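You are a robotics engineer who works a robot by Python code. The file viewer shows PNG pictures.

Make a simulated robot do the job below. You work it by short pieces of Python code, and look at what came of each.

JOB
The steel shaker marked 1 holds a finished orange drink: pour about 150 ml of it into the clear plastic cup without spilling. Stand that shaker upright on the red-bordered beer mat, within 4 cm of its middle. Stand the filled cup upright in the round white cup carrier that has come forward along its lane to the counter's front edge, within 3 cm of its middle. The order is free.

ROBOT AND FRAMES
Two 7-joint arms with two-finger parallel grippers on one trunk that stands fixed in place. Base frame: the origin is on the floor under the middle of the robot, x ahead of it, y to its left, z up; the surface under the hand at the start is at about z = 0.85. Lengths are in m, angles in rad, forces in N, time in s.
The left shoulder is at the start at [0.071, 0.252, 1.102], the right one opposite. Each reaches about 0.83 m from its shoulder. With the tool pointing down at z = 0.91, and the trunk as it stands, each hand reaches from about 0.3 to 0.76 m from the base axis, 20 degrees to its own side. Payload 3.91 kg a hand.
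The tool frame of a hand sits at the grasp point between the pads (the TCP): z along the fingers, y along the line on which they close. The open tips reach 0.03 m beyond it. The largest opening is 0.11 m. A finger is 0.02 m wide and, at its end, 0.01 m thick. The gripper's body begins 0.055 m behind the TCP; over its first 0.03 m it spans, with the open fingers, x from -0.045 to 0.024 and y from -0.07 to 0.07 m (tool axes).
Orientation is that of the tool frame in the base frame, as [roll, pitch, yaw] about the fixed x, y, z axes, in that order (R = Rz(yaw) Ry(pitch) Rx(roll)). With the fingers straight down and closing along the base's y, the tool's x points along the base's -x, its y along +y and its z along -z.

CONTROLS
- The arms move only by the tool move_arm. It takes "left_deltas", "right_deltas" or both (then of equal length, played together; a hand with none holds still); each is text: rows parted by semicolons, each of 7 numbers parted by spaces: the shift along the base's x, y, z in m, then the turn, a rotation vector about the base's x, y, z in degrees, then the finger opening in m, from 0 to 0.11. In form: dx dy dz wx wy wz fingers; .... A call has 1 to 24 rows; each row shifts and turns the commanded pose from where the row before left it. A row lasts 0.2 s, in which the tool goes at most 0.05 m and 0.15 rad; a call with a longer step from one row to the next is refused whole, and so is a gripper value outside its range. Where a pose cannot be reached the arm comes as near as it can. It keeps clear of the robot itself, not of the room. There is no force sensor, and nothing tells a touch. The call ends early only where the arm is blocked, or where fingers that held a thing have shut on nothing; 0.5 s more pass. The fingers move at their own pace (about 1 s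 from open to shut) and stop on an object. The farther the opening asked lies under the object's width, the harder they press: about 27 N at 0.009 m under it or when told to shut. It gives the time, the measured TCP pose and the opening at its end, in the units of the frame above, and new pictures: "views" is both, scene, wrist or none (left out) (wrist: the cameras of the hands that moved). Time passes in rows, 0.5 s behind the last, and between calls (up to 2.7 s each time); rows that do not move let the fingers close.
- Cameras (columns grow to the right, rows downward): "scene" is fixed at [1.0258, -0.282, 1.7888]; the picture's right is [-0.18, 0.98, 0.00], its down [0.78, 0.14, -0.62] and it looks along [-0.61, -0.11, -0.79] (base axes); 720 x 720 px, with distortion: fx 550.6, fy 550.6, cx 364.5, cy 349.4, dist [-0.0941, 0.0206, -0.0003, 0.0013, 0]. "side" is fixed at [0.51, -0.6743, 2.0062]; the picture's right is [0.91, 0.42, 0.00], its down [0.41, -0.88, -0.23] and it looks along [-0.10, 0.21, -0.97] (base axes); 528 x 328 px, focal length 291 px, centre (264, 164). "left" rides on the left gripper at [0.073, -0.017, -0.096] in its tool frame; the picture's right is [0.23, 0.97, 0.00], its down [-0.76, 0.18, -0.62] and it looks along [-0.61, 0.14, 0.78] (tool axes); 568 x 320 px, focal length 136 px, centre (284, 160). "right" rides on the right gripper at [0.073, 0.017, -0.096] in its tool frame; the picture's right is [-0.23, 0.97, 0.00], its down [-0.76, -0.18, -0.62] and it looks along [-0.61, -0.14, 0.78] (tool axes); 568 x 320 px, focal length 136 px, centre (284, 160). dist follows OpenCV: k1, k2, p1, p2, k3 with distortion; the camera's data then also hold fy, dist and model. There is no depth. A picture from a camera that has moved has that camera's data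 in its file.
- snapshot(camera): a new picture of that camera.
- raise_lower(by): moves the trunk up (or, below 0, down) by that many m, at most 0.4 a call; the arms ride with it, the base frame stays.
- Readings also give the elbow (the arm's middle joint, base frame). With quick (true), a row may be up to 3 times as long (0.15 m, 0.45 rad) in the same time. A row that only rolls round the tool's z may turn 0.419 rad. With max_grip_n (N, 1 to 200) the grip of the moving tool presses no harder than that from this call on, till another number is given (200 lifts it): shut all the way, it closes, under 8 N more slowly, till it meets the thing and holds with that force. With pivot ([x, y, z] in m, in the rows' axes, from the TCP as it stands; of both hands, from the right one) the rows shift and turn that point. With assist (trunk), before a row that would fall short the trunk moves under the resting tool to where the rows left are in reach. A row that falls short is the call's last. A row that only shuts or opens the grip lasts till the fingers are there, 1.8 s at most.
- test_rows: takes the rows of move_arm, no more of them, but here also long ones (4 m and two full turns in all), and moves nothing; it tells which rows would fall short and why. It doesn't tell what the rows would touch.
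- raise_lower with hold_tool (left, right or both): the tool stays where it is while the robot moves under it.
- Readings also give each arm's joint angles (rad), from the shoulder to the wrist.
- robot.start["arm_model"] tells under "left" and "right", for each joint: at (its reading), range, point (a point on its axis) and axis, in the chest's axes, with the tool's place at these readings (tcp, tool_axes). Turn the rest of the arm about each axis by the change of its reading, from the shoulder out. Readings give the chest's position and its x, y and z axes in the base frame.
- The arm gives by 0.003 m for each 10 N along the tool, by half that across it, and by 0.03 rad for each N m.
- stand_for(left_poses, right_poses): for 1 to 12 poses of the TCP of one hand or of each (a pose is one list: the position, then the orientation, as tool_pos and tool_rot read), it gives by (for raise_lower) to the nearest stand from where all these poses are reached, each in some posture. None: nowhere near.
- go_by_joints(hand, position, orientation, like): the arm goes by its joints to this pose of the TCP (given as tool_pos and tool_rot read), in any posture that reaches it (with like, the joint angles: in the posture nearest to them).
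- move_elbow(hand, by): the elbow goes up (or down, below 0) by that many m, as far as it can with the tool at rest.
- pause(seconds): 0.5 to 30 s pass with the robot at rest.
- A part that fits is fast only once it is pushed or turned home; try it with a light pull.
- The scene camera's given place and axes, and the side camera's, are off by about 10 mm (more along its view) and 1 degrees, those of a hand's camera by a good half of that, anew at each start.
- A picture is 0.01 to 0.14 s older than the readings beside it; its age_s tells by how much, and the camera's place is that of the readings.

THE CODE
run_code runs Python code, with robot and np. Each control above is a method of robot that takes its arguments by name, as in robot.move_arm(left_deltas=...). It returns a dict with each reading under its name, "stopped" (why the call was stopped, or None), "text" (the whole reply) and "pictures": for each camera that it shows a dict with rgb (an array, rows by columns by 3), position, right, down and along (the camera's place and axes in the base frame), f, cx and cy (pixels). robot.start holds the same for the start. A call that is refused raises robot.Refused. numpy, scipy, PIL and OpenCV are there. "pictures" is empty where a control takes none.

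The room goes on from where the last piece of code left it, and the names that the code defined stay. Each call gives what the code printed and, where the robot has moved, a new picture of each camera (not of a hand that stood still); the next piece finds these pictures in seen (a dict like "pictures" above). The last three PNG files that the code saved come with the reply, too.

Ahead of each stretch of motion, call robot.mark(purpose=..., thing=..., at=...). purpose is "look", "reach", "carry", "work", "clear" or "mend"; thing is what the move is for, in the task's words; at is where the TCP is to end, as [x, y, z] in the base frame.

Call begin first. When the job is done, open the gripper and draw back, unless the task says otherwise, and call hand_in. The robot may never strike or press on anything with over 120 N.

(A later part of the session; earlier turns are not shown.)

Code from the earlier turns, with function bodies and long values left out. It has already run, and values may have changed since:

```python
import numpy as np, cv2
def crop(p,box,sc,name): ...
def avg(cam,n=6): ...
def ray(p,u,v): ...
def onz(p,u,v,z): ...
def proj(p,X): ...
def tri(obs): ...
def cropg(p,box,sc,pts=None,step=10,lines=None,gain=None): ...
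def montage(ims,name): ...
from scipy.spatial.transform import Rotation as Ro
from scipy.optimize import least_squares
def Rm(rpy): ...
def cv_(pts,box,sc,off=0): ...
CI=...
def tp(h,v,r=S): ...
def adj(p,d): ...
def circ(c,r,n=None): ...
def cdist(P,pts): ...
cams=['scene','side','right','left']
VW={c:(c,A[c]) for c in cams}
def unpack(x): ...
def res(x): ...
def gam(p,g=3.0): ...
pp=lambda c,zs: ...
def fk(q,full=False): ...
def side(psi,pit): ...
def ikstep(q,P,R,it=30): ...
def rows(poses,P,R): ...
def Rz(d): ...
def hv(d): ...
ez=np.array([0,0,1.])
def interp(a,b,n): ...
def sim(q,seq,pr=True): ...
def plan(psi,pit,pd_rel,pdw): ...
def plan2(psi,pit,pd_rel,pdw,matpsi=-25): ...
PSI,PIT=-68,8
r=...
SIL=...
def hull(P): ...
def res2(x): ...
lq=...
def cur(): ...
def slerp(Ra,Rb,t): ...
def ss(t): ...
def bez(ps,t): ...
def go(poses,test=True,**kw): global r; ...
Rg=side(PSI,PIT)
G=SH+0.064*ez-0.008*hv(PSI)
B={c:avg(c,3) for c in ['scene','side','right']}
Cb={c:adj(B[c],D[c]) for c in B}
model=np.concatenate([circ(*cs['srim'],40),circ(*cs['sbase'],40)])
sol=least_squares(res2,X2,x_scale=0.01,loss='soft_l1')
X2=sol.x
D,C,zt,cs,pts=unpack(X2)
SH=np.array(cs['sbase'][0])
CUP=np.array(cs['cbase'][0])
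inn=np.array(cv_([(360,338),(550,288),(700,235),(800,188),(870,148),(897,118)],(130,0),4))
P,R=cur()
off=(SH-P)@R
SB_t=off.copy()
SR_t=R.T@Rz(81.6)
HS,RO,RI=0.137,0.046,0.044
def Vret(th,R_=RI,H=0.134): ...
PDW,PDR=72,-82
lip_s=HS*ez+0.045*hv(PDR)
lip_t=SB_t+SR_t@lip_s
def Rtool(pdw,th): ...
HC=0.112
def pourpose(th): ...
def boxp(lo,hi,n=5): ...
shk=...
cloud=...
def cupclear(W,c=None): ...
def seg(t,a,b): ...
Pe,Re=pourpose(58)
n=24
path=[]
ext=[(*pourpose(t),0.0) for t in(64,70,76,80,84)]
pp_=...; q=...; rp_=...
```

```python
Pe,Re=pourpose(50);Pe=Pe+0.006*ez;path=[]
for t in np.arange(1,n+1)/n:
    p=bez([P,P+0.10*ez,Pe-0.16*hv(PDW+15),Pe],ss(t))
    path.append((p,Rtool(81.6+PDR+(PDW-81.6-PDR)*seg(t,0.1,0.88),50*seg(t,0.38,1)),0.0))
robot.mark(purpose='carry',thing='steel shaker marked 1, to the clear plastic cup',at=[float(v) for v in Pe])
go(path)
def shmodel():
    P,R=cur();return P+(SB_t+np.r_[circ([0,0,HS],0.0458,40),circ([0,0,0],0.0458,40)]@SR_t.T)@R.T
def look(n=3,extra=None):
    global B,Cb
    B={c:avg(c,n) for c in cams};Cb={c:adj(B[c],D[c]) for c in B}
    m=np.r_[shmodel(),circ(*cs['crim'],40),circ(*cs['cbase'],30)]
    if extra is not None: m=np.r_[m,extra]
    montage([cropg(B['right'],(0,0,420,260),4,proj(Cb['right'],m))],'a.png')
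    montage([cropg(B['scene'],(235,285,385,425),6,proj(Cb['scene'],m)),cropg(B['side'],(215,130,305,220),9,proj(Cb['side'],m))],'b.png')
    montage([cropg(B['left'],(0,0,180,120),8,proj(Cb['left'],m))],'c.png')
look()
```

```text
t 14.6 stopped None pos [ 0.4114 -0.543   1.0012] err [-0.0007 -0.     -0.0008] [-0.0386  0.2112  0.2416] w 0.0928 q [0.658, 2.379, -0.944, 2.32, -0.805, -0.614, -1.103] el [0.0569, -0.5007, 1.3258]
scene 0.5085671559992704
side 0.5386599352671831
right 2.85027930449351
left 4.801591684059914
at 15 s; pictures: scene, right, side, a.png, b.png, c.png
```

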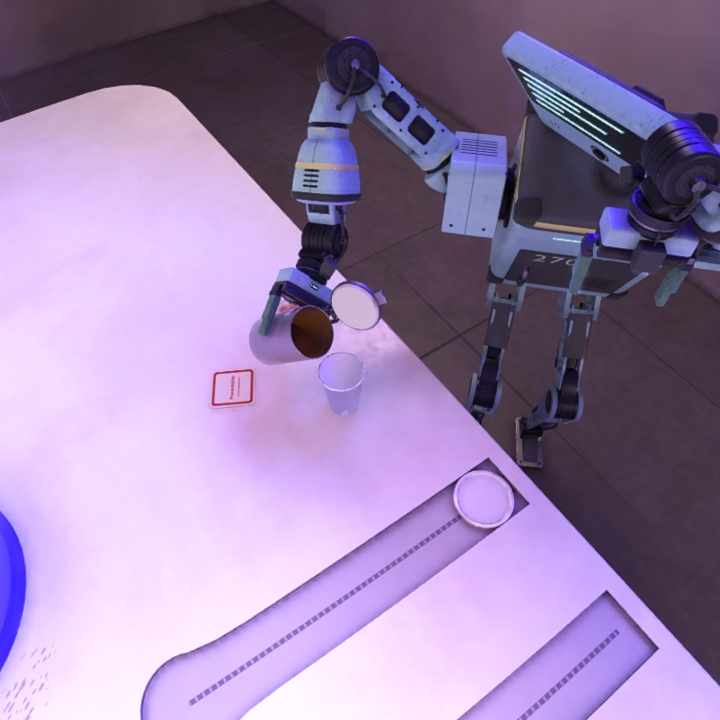

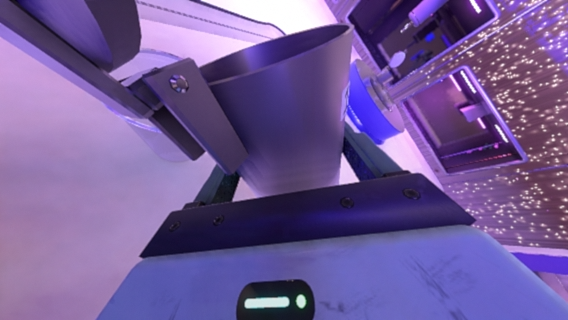

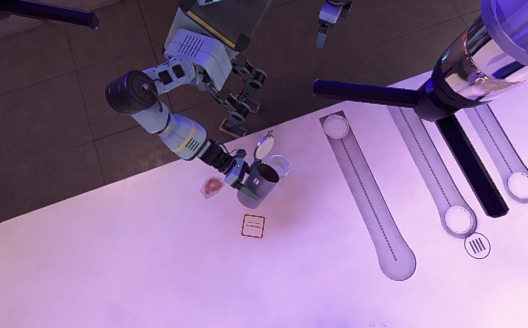

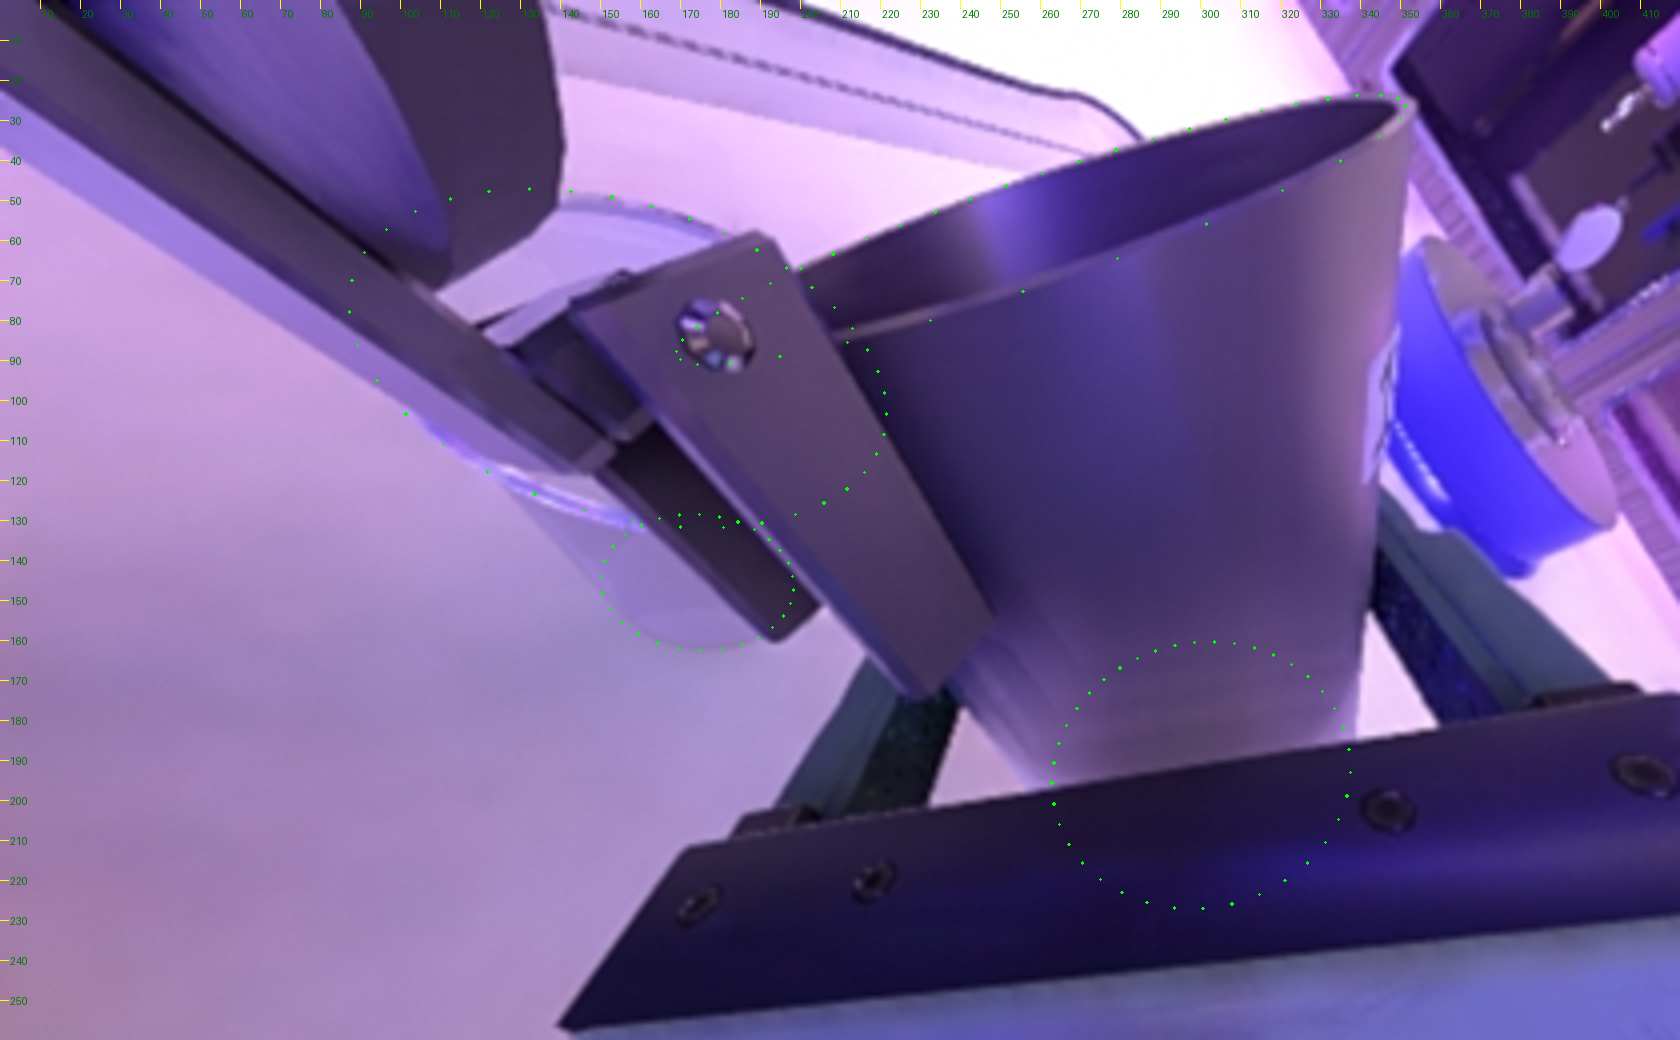

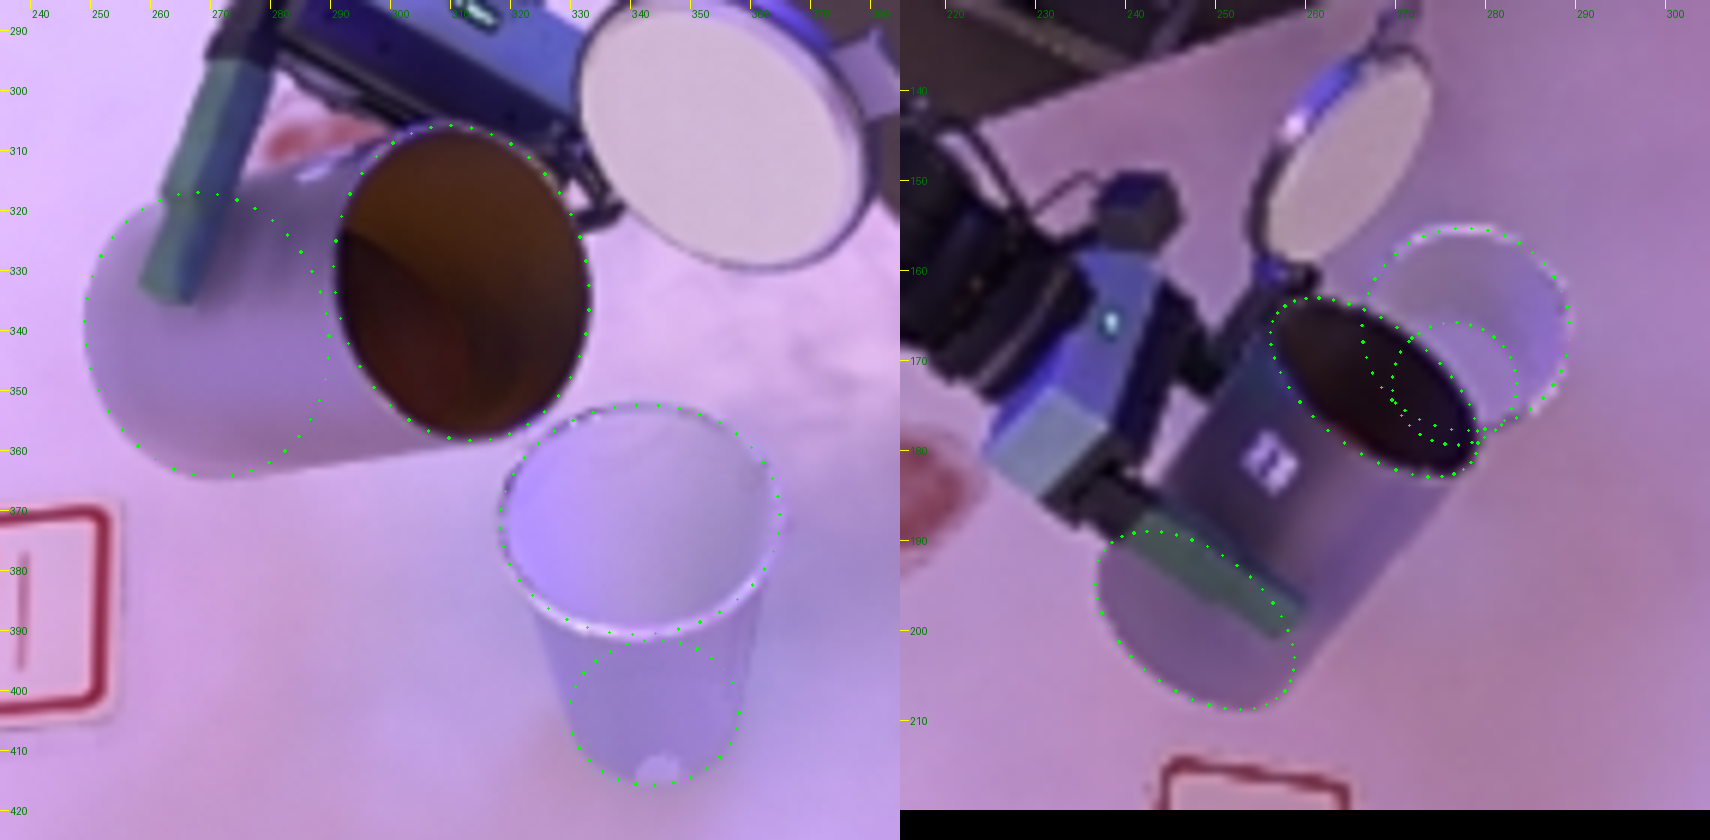

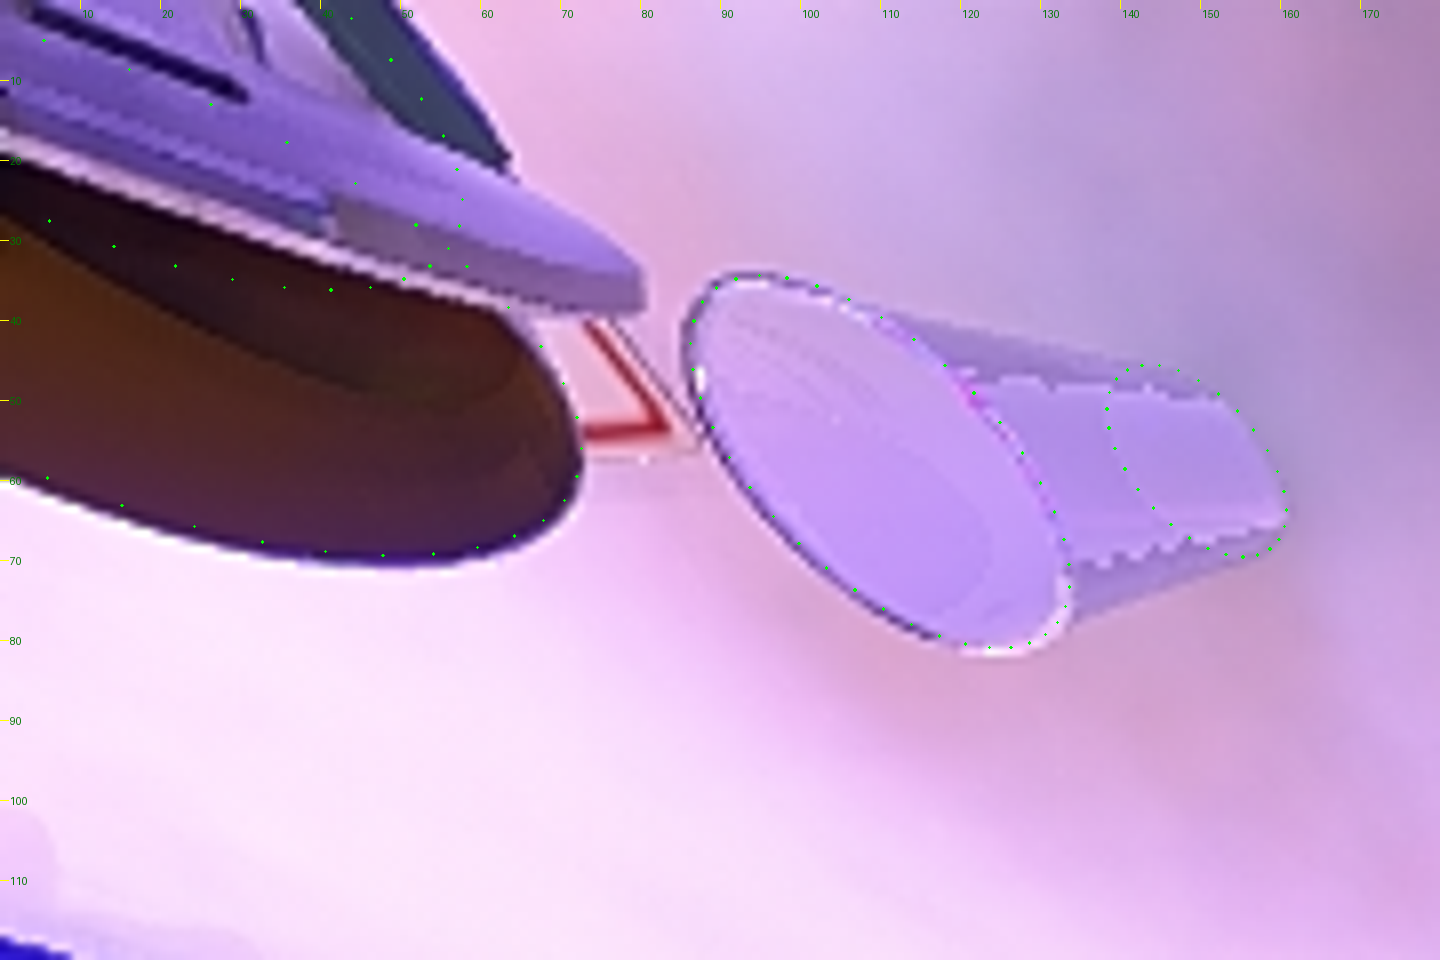

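```python
R4=r;B4=B
def shpose(rr=None):
    rr=r if rr is None else rr
    P,R=np.array(rr['right_tool_pos']),Rm(rr['right_tool_rot']);return P+R@SB_t,R@SR_t
gx,gy=np.meshgrid(np.linspace(-1,1,201),np.linspace(-1,1,201));mk=gx**2+gy**2<=1;gx,gy=gx[mk],gy[mk]
def svol(zl,rr=None,ri=RI,tb=0.003):
    b,Rs=shpose(rr);h=(zl-b[2]-Rs[2,0]*gx*ri-Rs[2,1]*gy*ri)/Rs[2,2];return np.clip(h-tb,0,HS-tb).mean()*np.pi*ri*ri*1e6
def sline(zl,rr=None,ri=RI,n=60):
    b,Rs=shpose(rr);c=circ([0,0,0],ri,n);c[:,2]=np.clip((zl-b[2]-c@Rs[2])/Rs[2,2],0.003,HS);return b+c@Rs.T
from scipy.optimize import brentq
zs=[brentq(lambda z:svol(z)-V,0.9,1.1) for V in(170,210,250)]
m=np.concatenate([sline(z) for z in zs])
montage([cropg(gam(B['scene'],4),(285,300,340,362),14),cropg(gam(B['scene'],4),(285,300,340,362),14,proj(Cb['scene'],m))],'a.png')
montage([cropg(gam(B['left'],3),(0,15,80,75),10),cropg(gam(B['left'],3),(0,15,80,75),10,proj(Cb['left'],m))],'b.png')
b,Rs=shpose();print(np.degrees(np.arccos(Rs[2,2])),zs)
```

```text
50.10184990577741 [0.9752877427339958, 0.9803203035378943, 0.98496378503868]
at 15 s; pictures: a.png, b.png
```

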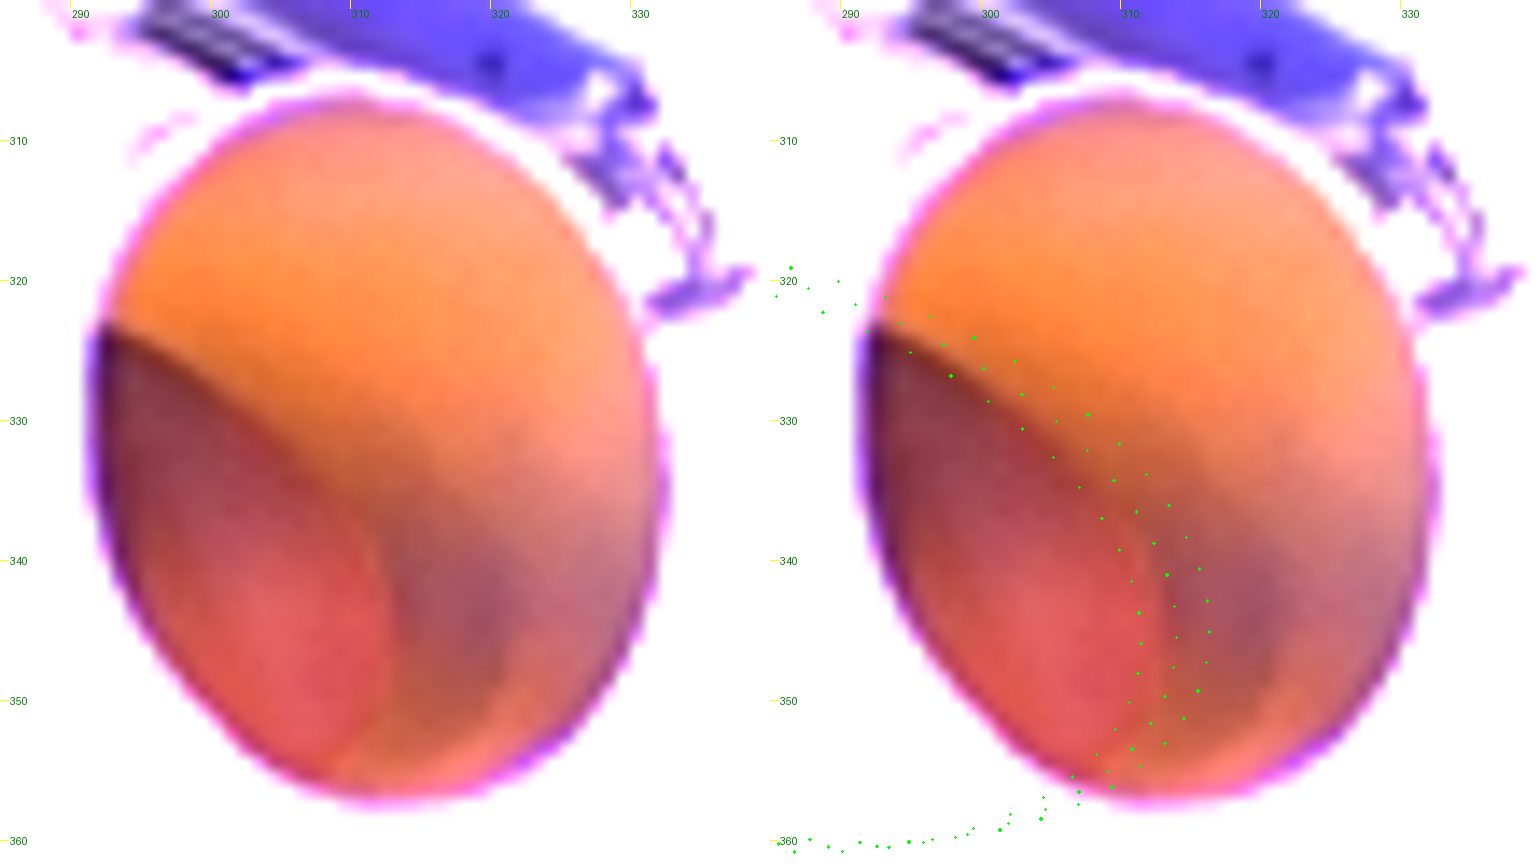

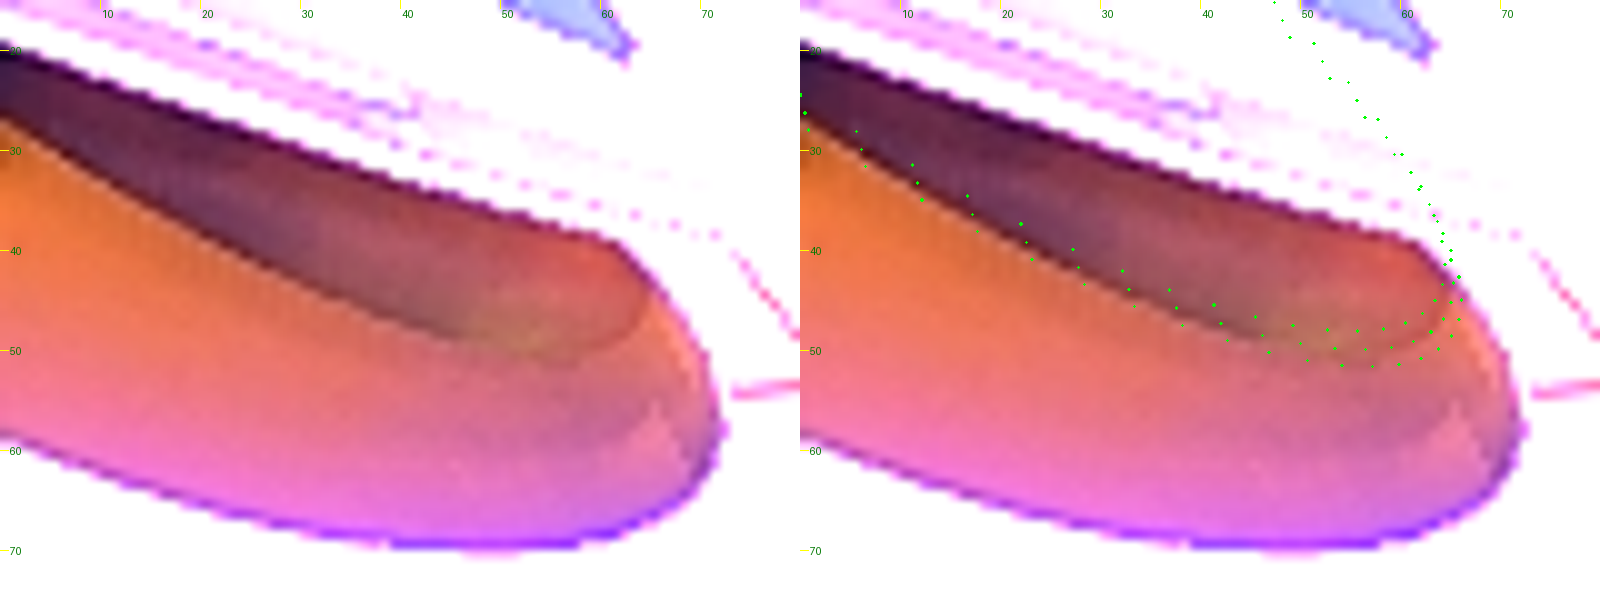

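```python
from scipy.interpolate import PchipInterpolator
f=PchipInterpolator([0,1,3,6,8,10,22,24],[50,51,56.5,64.5,67.8,69.8,77.3,78])
path=[]
for i in range(1,25):
    p,Rr=pourpose(float(f(i)));path.append((p+0.006*ez*(1-seg(i,0,6)),Rr,0.0))
robot.mark(purpose='work',thing='pour the orange drink from shaker 1 into the clear plastic cup',at=[float(v) for v in pourpose(82)[0]])
go(path)
b,Rs=shpose();print('tilt',np.degrees(np.arccos(Rs[2,2])),'lip',b+Rs@lip_s-CUP)
look(2)
```

```text
t 19.6 stopped None pos [ 0.418  -0.5271  1.0181] err [0.001  0.0008 0.0003] [ 0.2641 -0.2753 -0.0739] w 0.0928 q [0.682, 2.367, -0.775, 2.426, -0.152, -0.716, -2.075] el [0.0564, -0.5031, 1.3286]
tilt 77.66373966486903 lip [-0.0037 -0.0143  0.1326]
scene 0.44270576131687245
side 0.43211074156196105
right 1.0527371258802818
left 1.8647795627934272
at 22 s; pictures: scene, right, side, a.png, b.png, c.png
```

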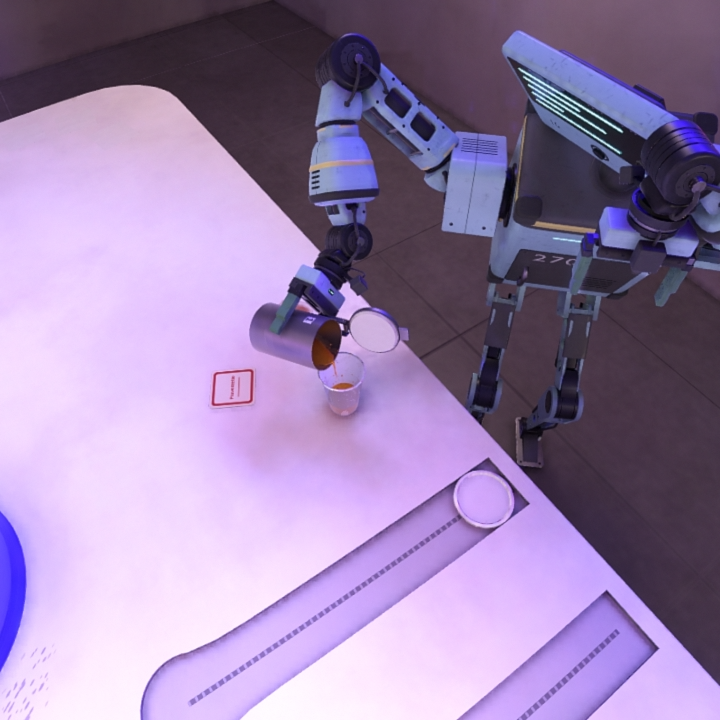

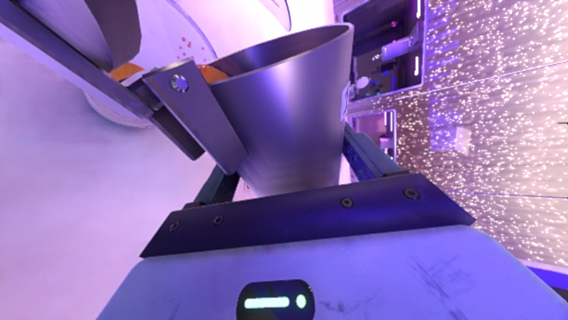

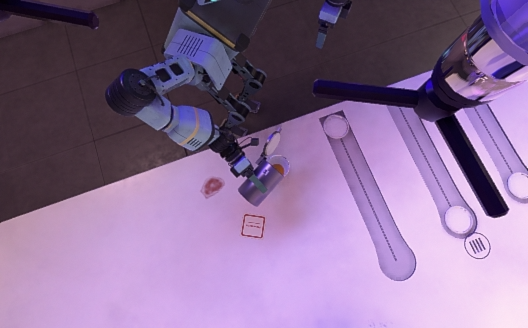

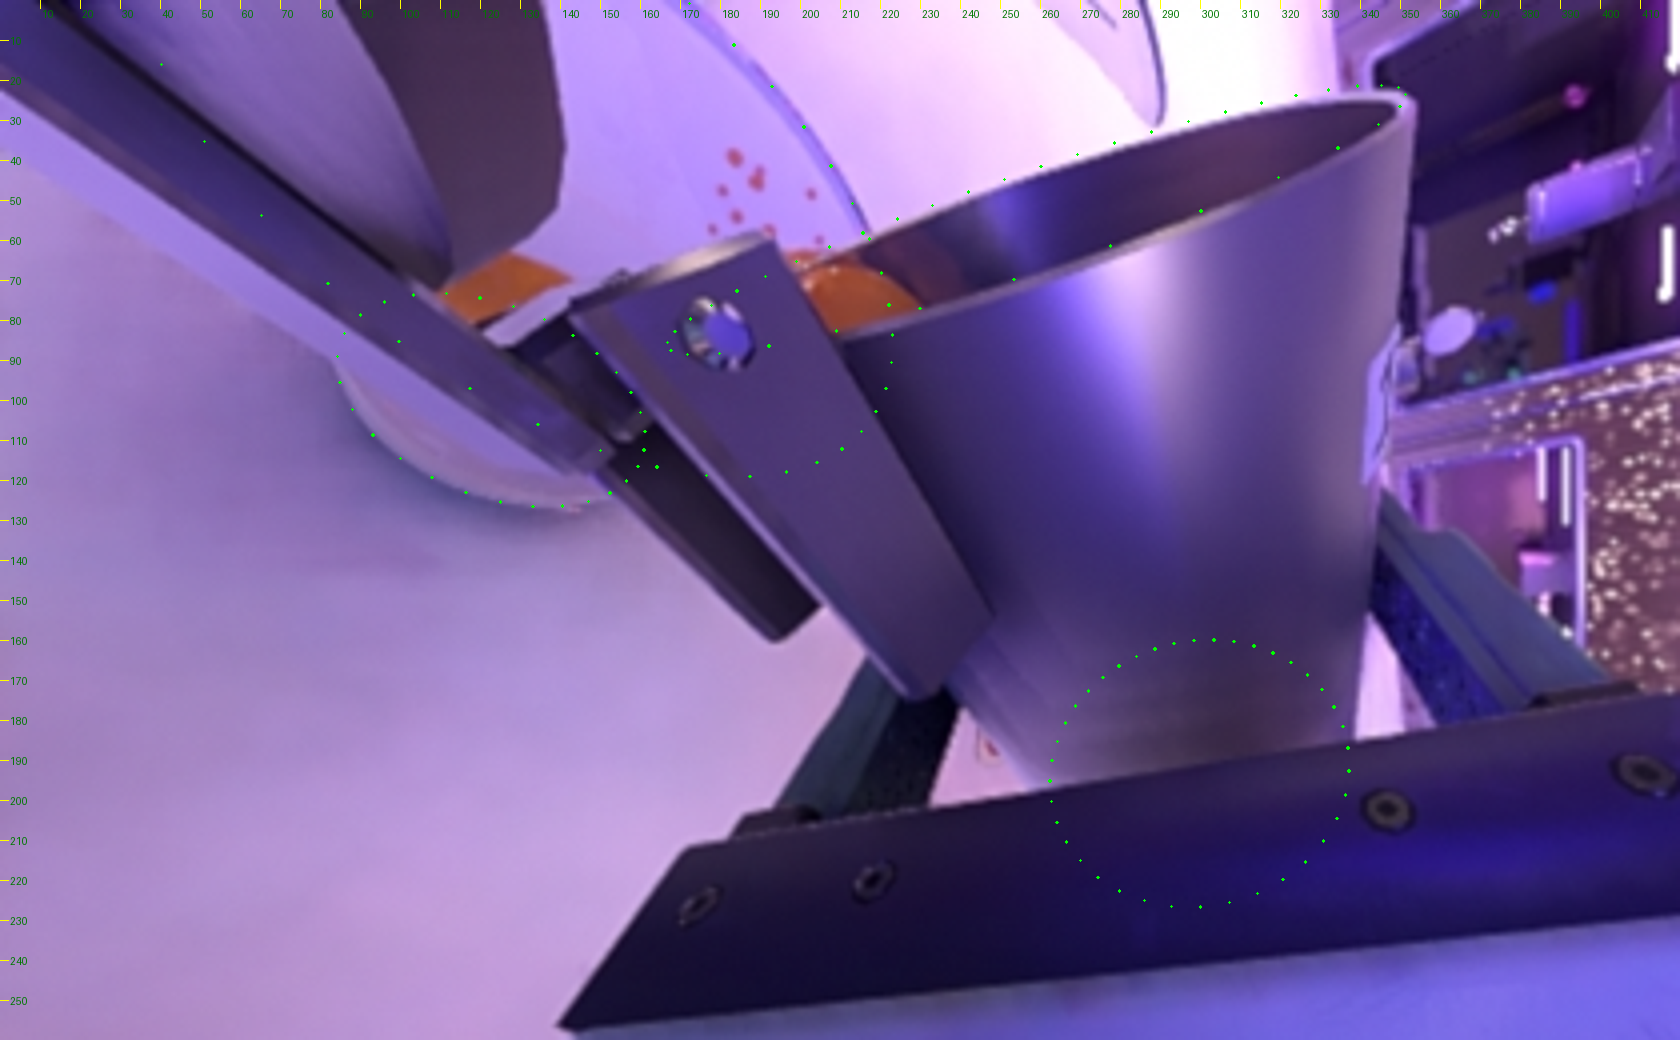

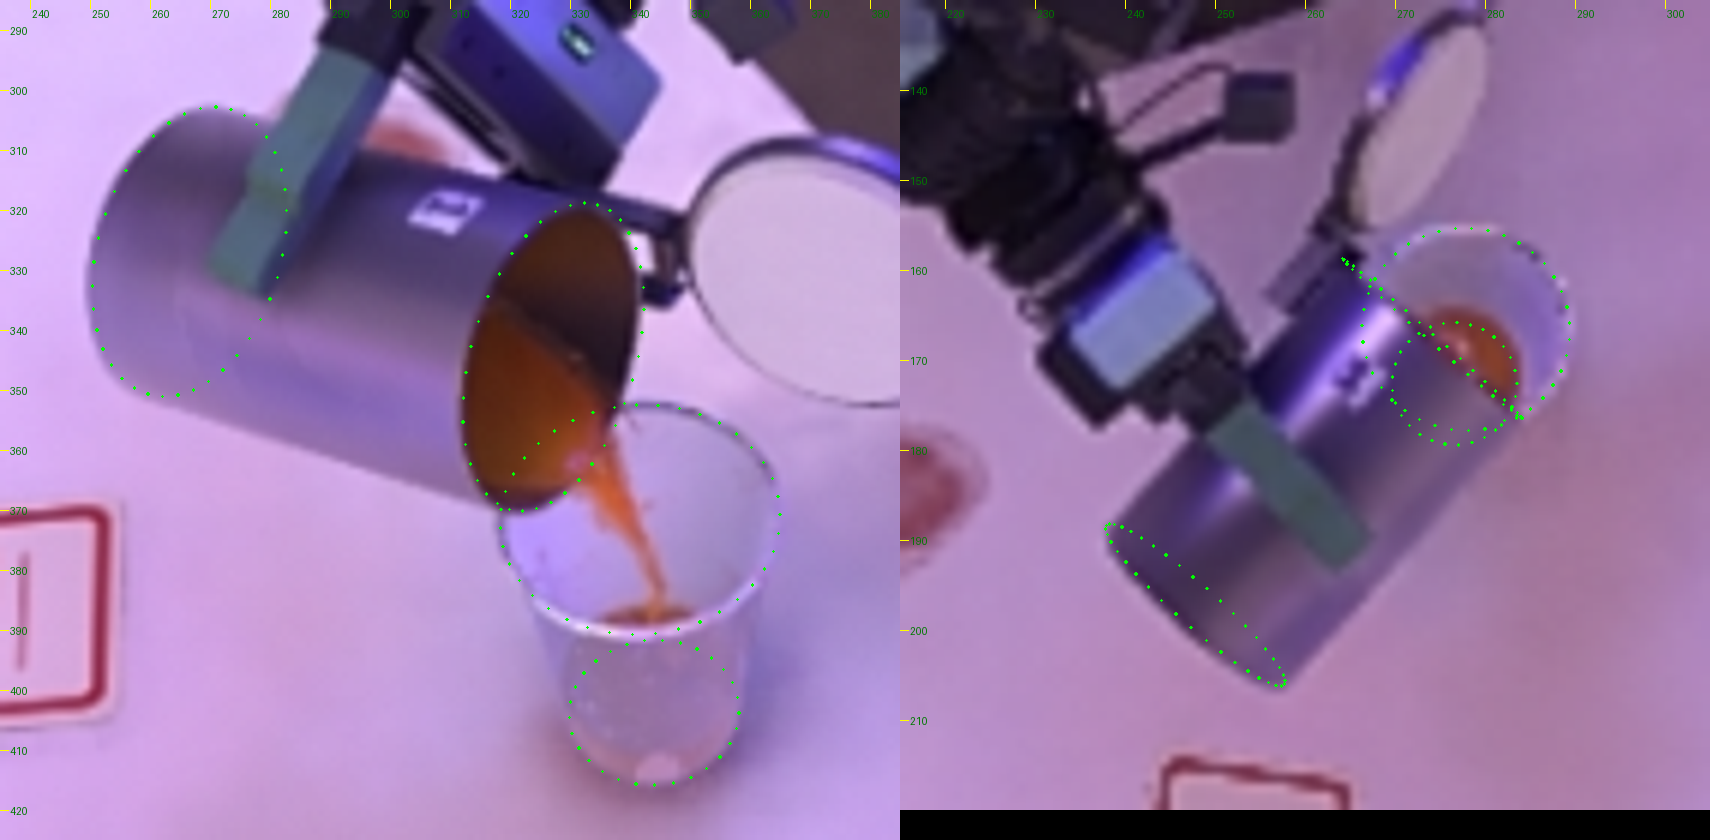

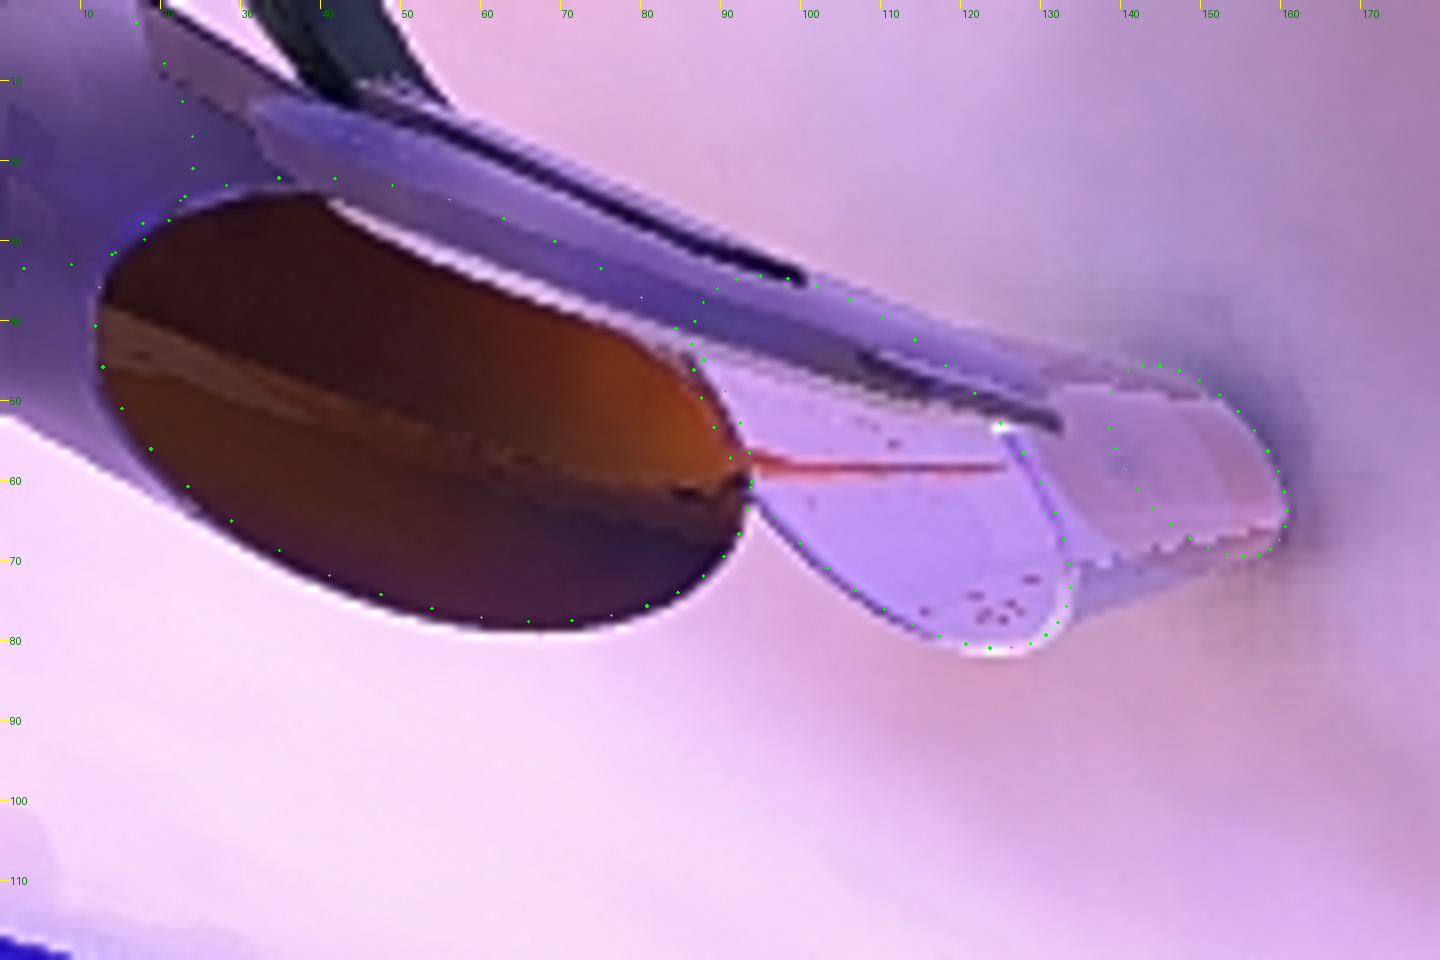

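```python
CS={'scene':cv_([(778,620),(800,700),(812,735),(998,600),(988,680)],(195,285),6),'left':cv_([(900,315),(1000,337),(1100,358),(1100,612),(1200,577)],(0,0),8)}
s=least_squares(lambda x:np.r_[np.concatenate([cdist(hull(proj(C[c],np.r_[circ(CUP,x[0]),circ(CUP+HC*ez,x[1])])),np.array(u)) for c,u in CS.items()]),(x[0]-0.028)/0.001],[0.028,0.041]);print(s.x,s.fun)
cr0,cr1=s.x
def crin(h): return cr0+(cr1-cr0)*h/HC-0.001
def cvol(h,tb=0.002): a,b=crin(tb),crin(h);return np.pi*(h-tb)/3*(a*a+a*b+b*b)*1e6
hs=[brentq(lambda h:cvol(h)-V,0.003,0.11) for V in(50,100,150)];print(hs)
def level(p,c=None):
    c=CUP if c is None else c
    q=adj(p,D['scene']);a=p.get('fl',p['rgb'].astype(float));o=a[...,0]-a[...,2]
    from scipy.ndimage import map_coordinates
    out=[]
    for ang in(170,182,195,208,220):
        h=np.linspace(0.09,0.02,141);uv=proj(q,np.array([c+x*ez+crin(x)*hv(ang) for x in h]))
        v=map_coordinates(a[...,2],[uv[:,1]-0.5,uv[:,0]-0.5],order=1);th=(np.median(v[:20])+v.min())/2;out.append(h[np.argmax(v<th)])
    return np.array(out),cvol(np.median(out))
B={c:avg(c,2) for c in cams};Cb={c:adj(B[c],D[c]) for c in B}
print(level(B['scene']))
m=np.concatenate([circ(CUP+h*ez,crin(h),30) for h in hs])
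zs=[brentq(lambda z:svol(z)-V,0.9,1.1) for V in(80,110,140)];m2=np.concatenate([sline(z) for z in zs])
montage([cropg(B['scene'],(305,315,375,425),10),cropg(B['scene'],(305,315,375,425),10,proj(Cb['scene'],np.r_[m,m2]))],'a.png')
montage([cropg(B['left'],(85,30,170,90),10,gain=(10,99)),cropg(B['left'],(85,30,170,90),10,proj(Cb['left'],m))],'b.png')
montage([cropg(B['right'],(60,0,260,140),7,proj(Cb['right'],np.r_[m,m2]))],'c.png')
```

```text
[0.0281 0.0396] [ 0.3206 -0.2127 -0.0742  0.0407 -0.4561  0.0805  0.3401  0.4771 -0.4844 -0.2284  0.1289]
[0.021803580981021215, 0.03920219870112446, 0.05481512267885263]
scene 0.3876568930041152
side 0.4054637456885932
right 8.059458443368545
left 1.7917143485915492
(array([0.0335, 0.0325, 0.032 , 0.032 , 0.0315]), np.float64(78.58946054871905))
at 27 s; pictures: a.png, b.png, c.png
```

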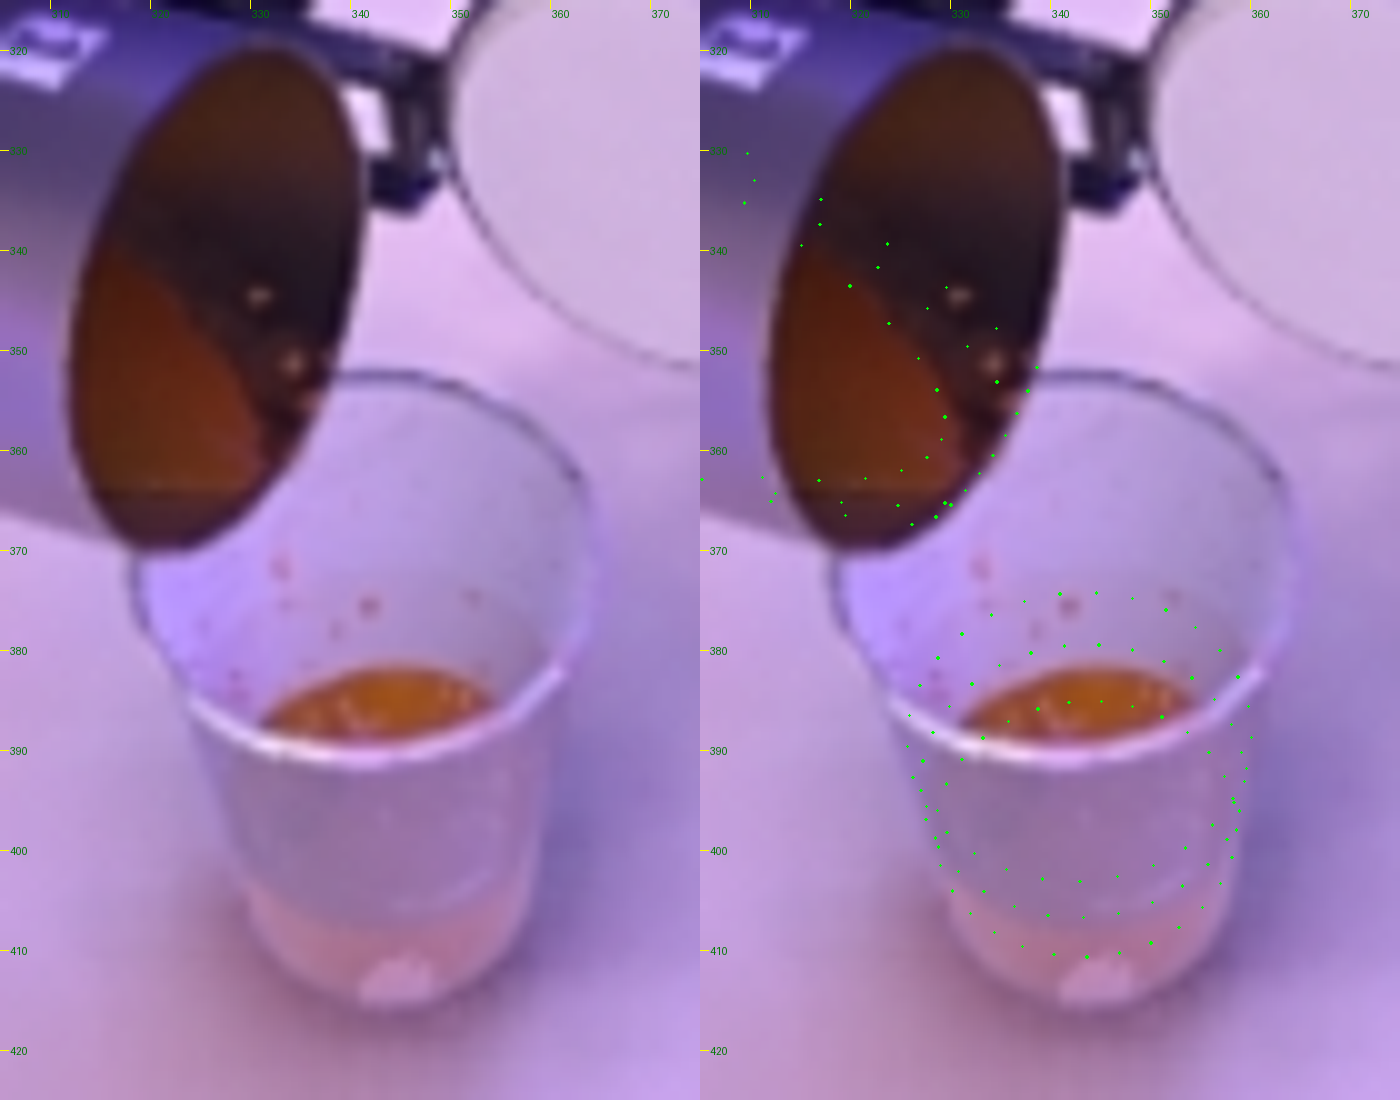

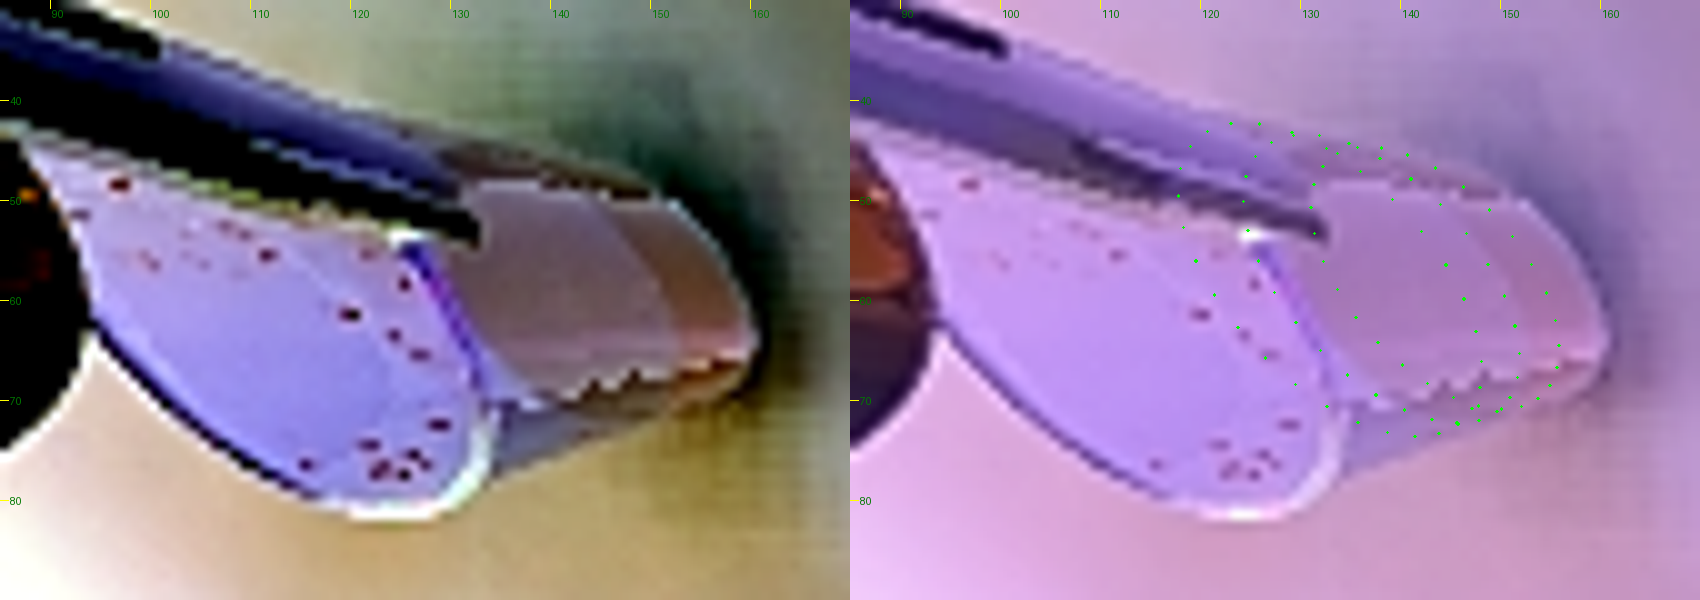

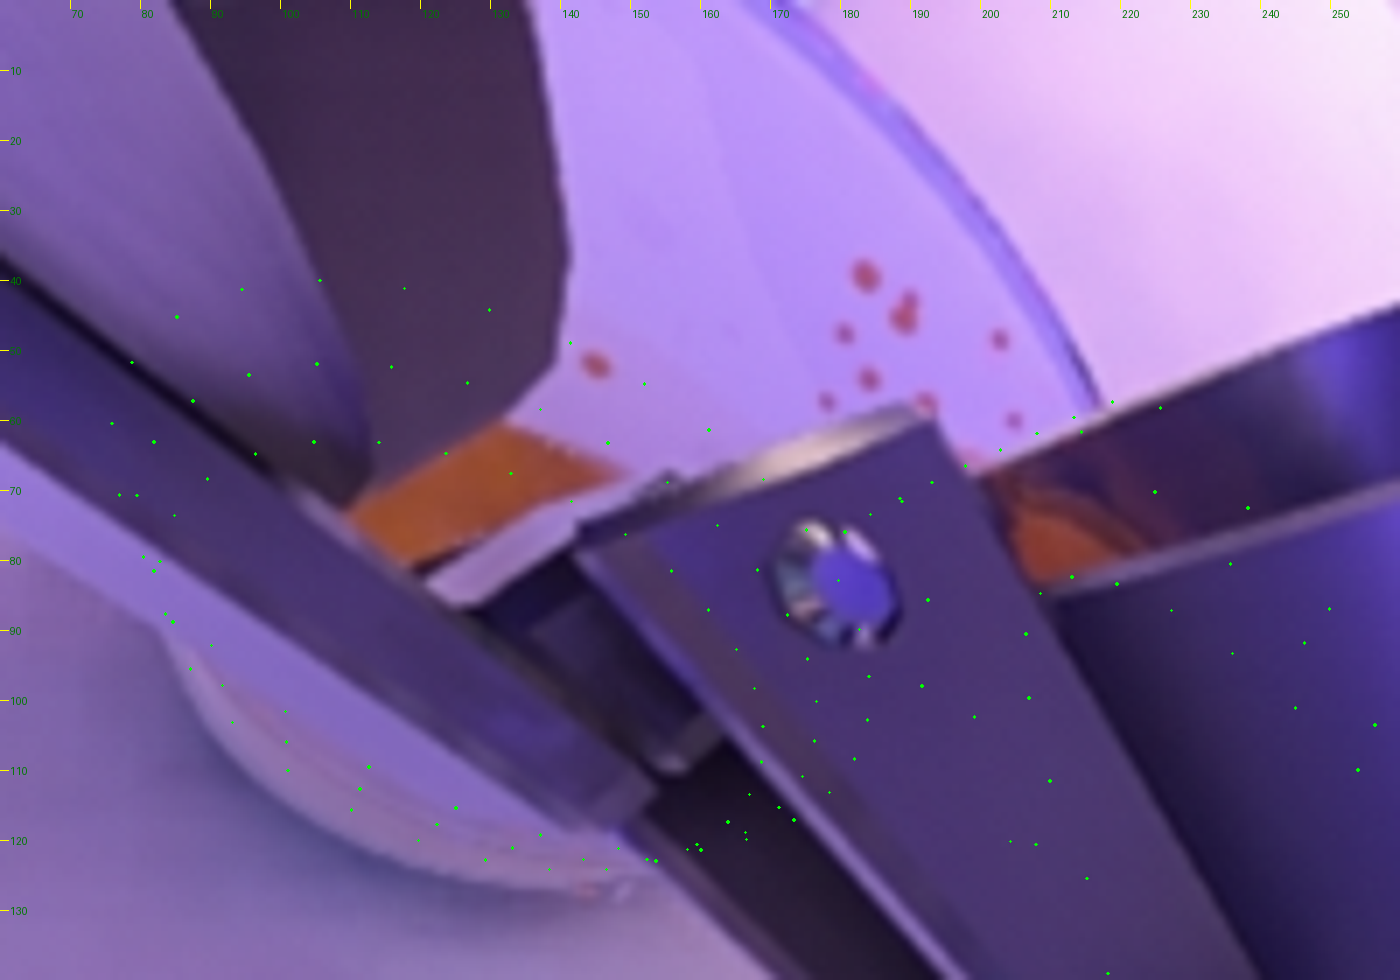

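```python
R5=r;B5=B
def pourpose(th):
    hh=np.interp(th,[50,60,70,80,90],[0.040,0.031,0.023,0.019,0.017]);bk=np.interp(th,[50,60,68,78,85],[0.026,0.019,0.016,0.015,0.012])
    Rt=Rtool(PDW,th);return CUP+(HC+hh)*ez-bk*hv(PDW)-Rt@lip_t,Rt
f=PchipInterpolator([0,2,12,14],[77.7,78.8,84.6,85.3])
path=[(*pourpose(float(f(i))),0.0) for i in range(1,15)]
cl=min(cupclear(p+cloud@Rr.T) for p,Rr,w in path);print(cl)
if cl>0.008:
    robot.mark(purpose='work',thing='pour the orange drink from shaker 1 into the clear plastic cup',at=[float(v) for v in path[-1][0]])
    go(path)
    b,Rs=shpose();print('tilt',np.degrees(np.arccos(Rs[2,2])),'lip',b+Rs@lip_s-CUP)
    p=robot.snapshot(camera='scene')['pictures']['scene'];print(level(p))
    montage([cropg(p,(305,315,375,425),8,proj(adj(p,D['scene']),m))],'a.png')
```

```text
0.012882924084647468
t 30.3 stopped None pos [ 0.4188 -0.521   1.0264] err [-0.0009 -0.0015  0.0004] [-0.318   0.0622  0.0864] w 0.0927 q [0.691, 2.365, -0.716, 2.461, -0.014, -0.785, -2.304] el [0.0559, -0.4998, 1.3283]
tilt 85.62170810203277 lip [-0.0048 -0.0131  0.1299]
(array([0.05  , 0.0495, 0.064 , 0.09  , 0.0475]), np.float64(134.0460408502516))
at 31 s; pictures: scene, right, side, a.png
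```

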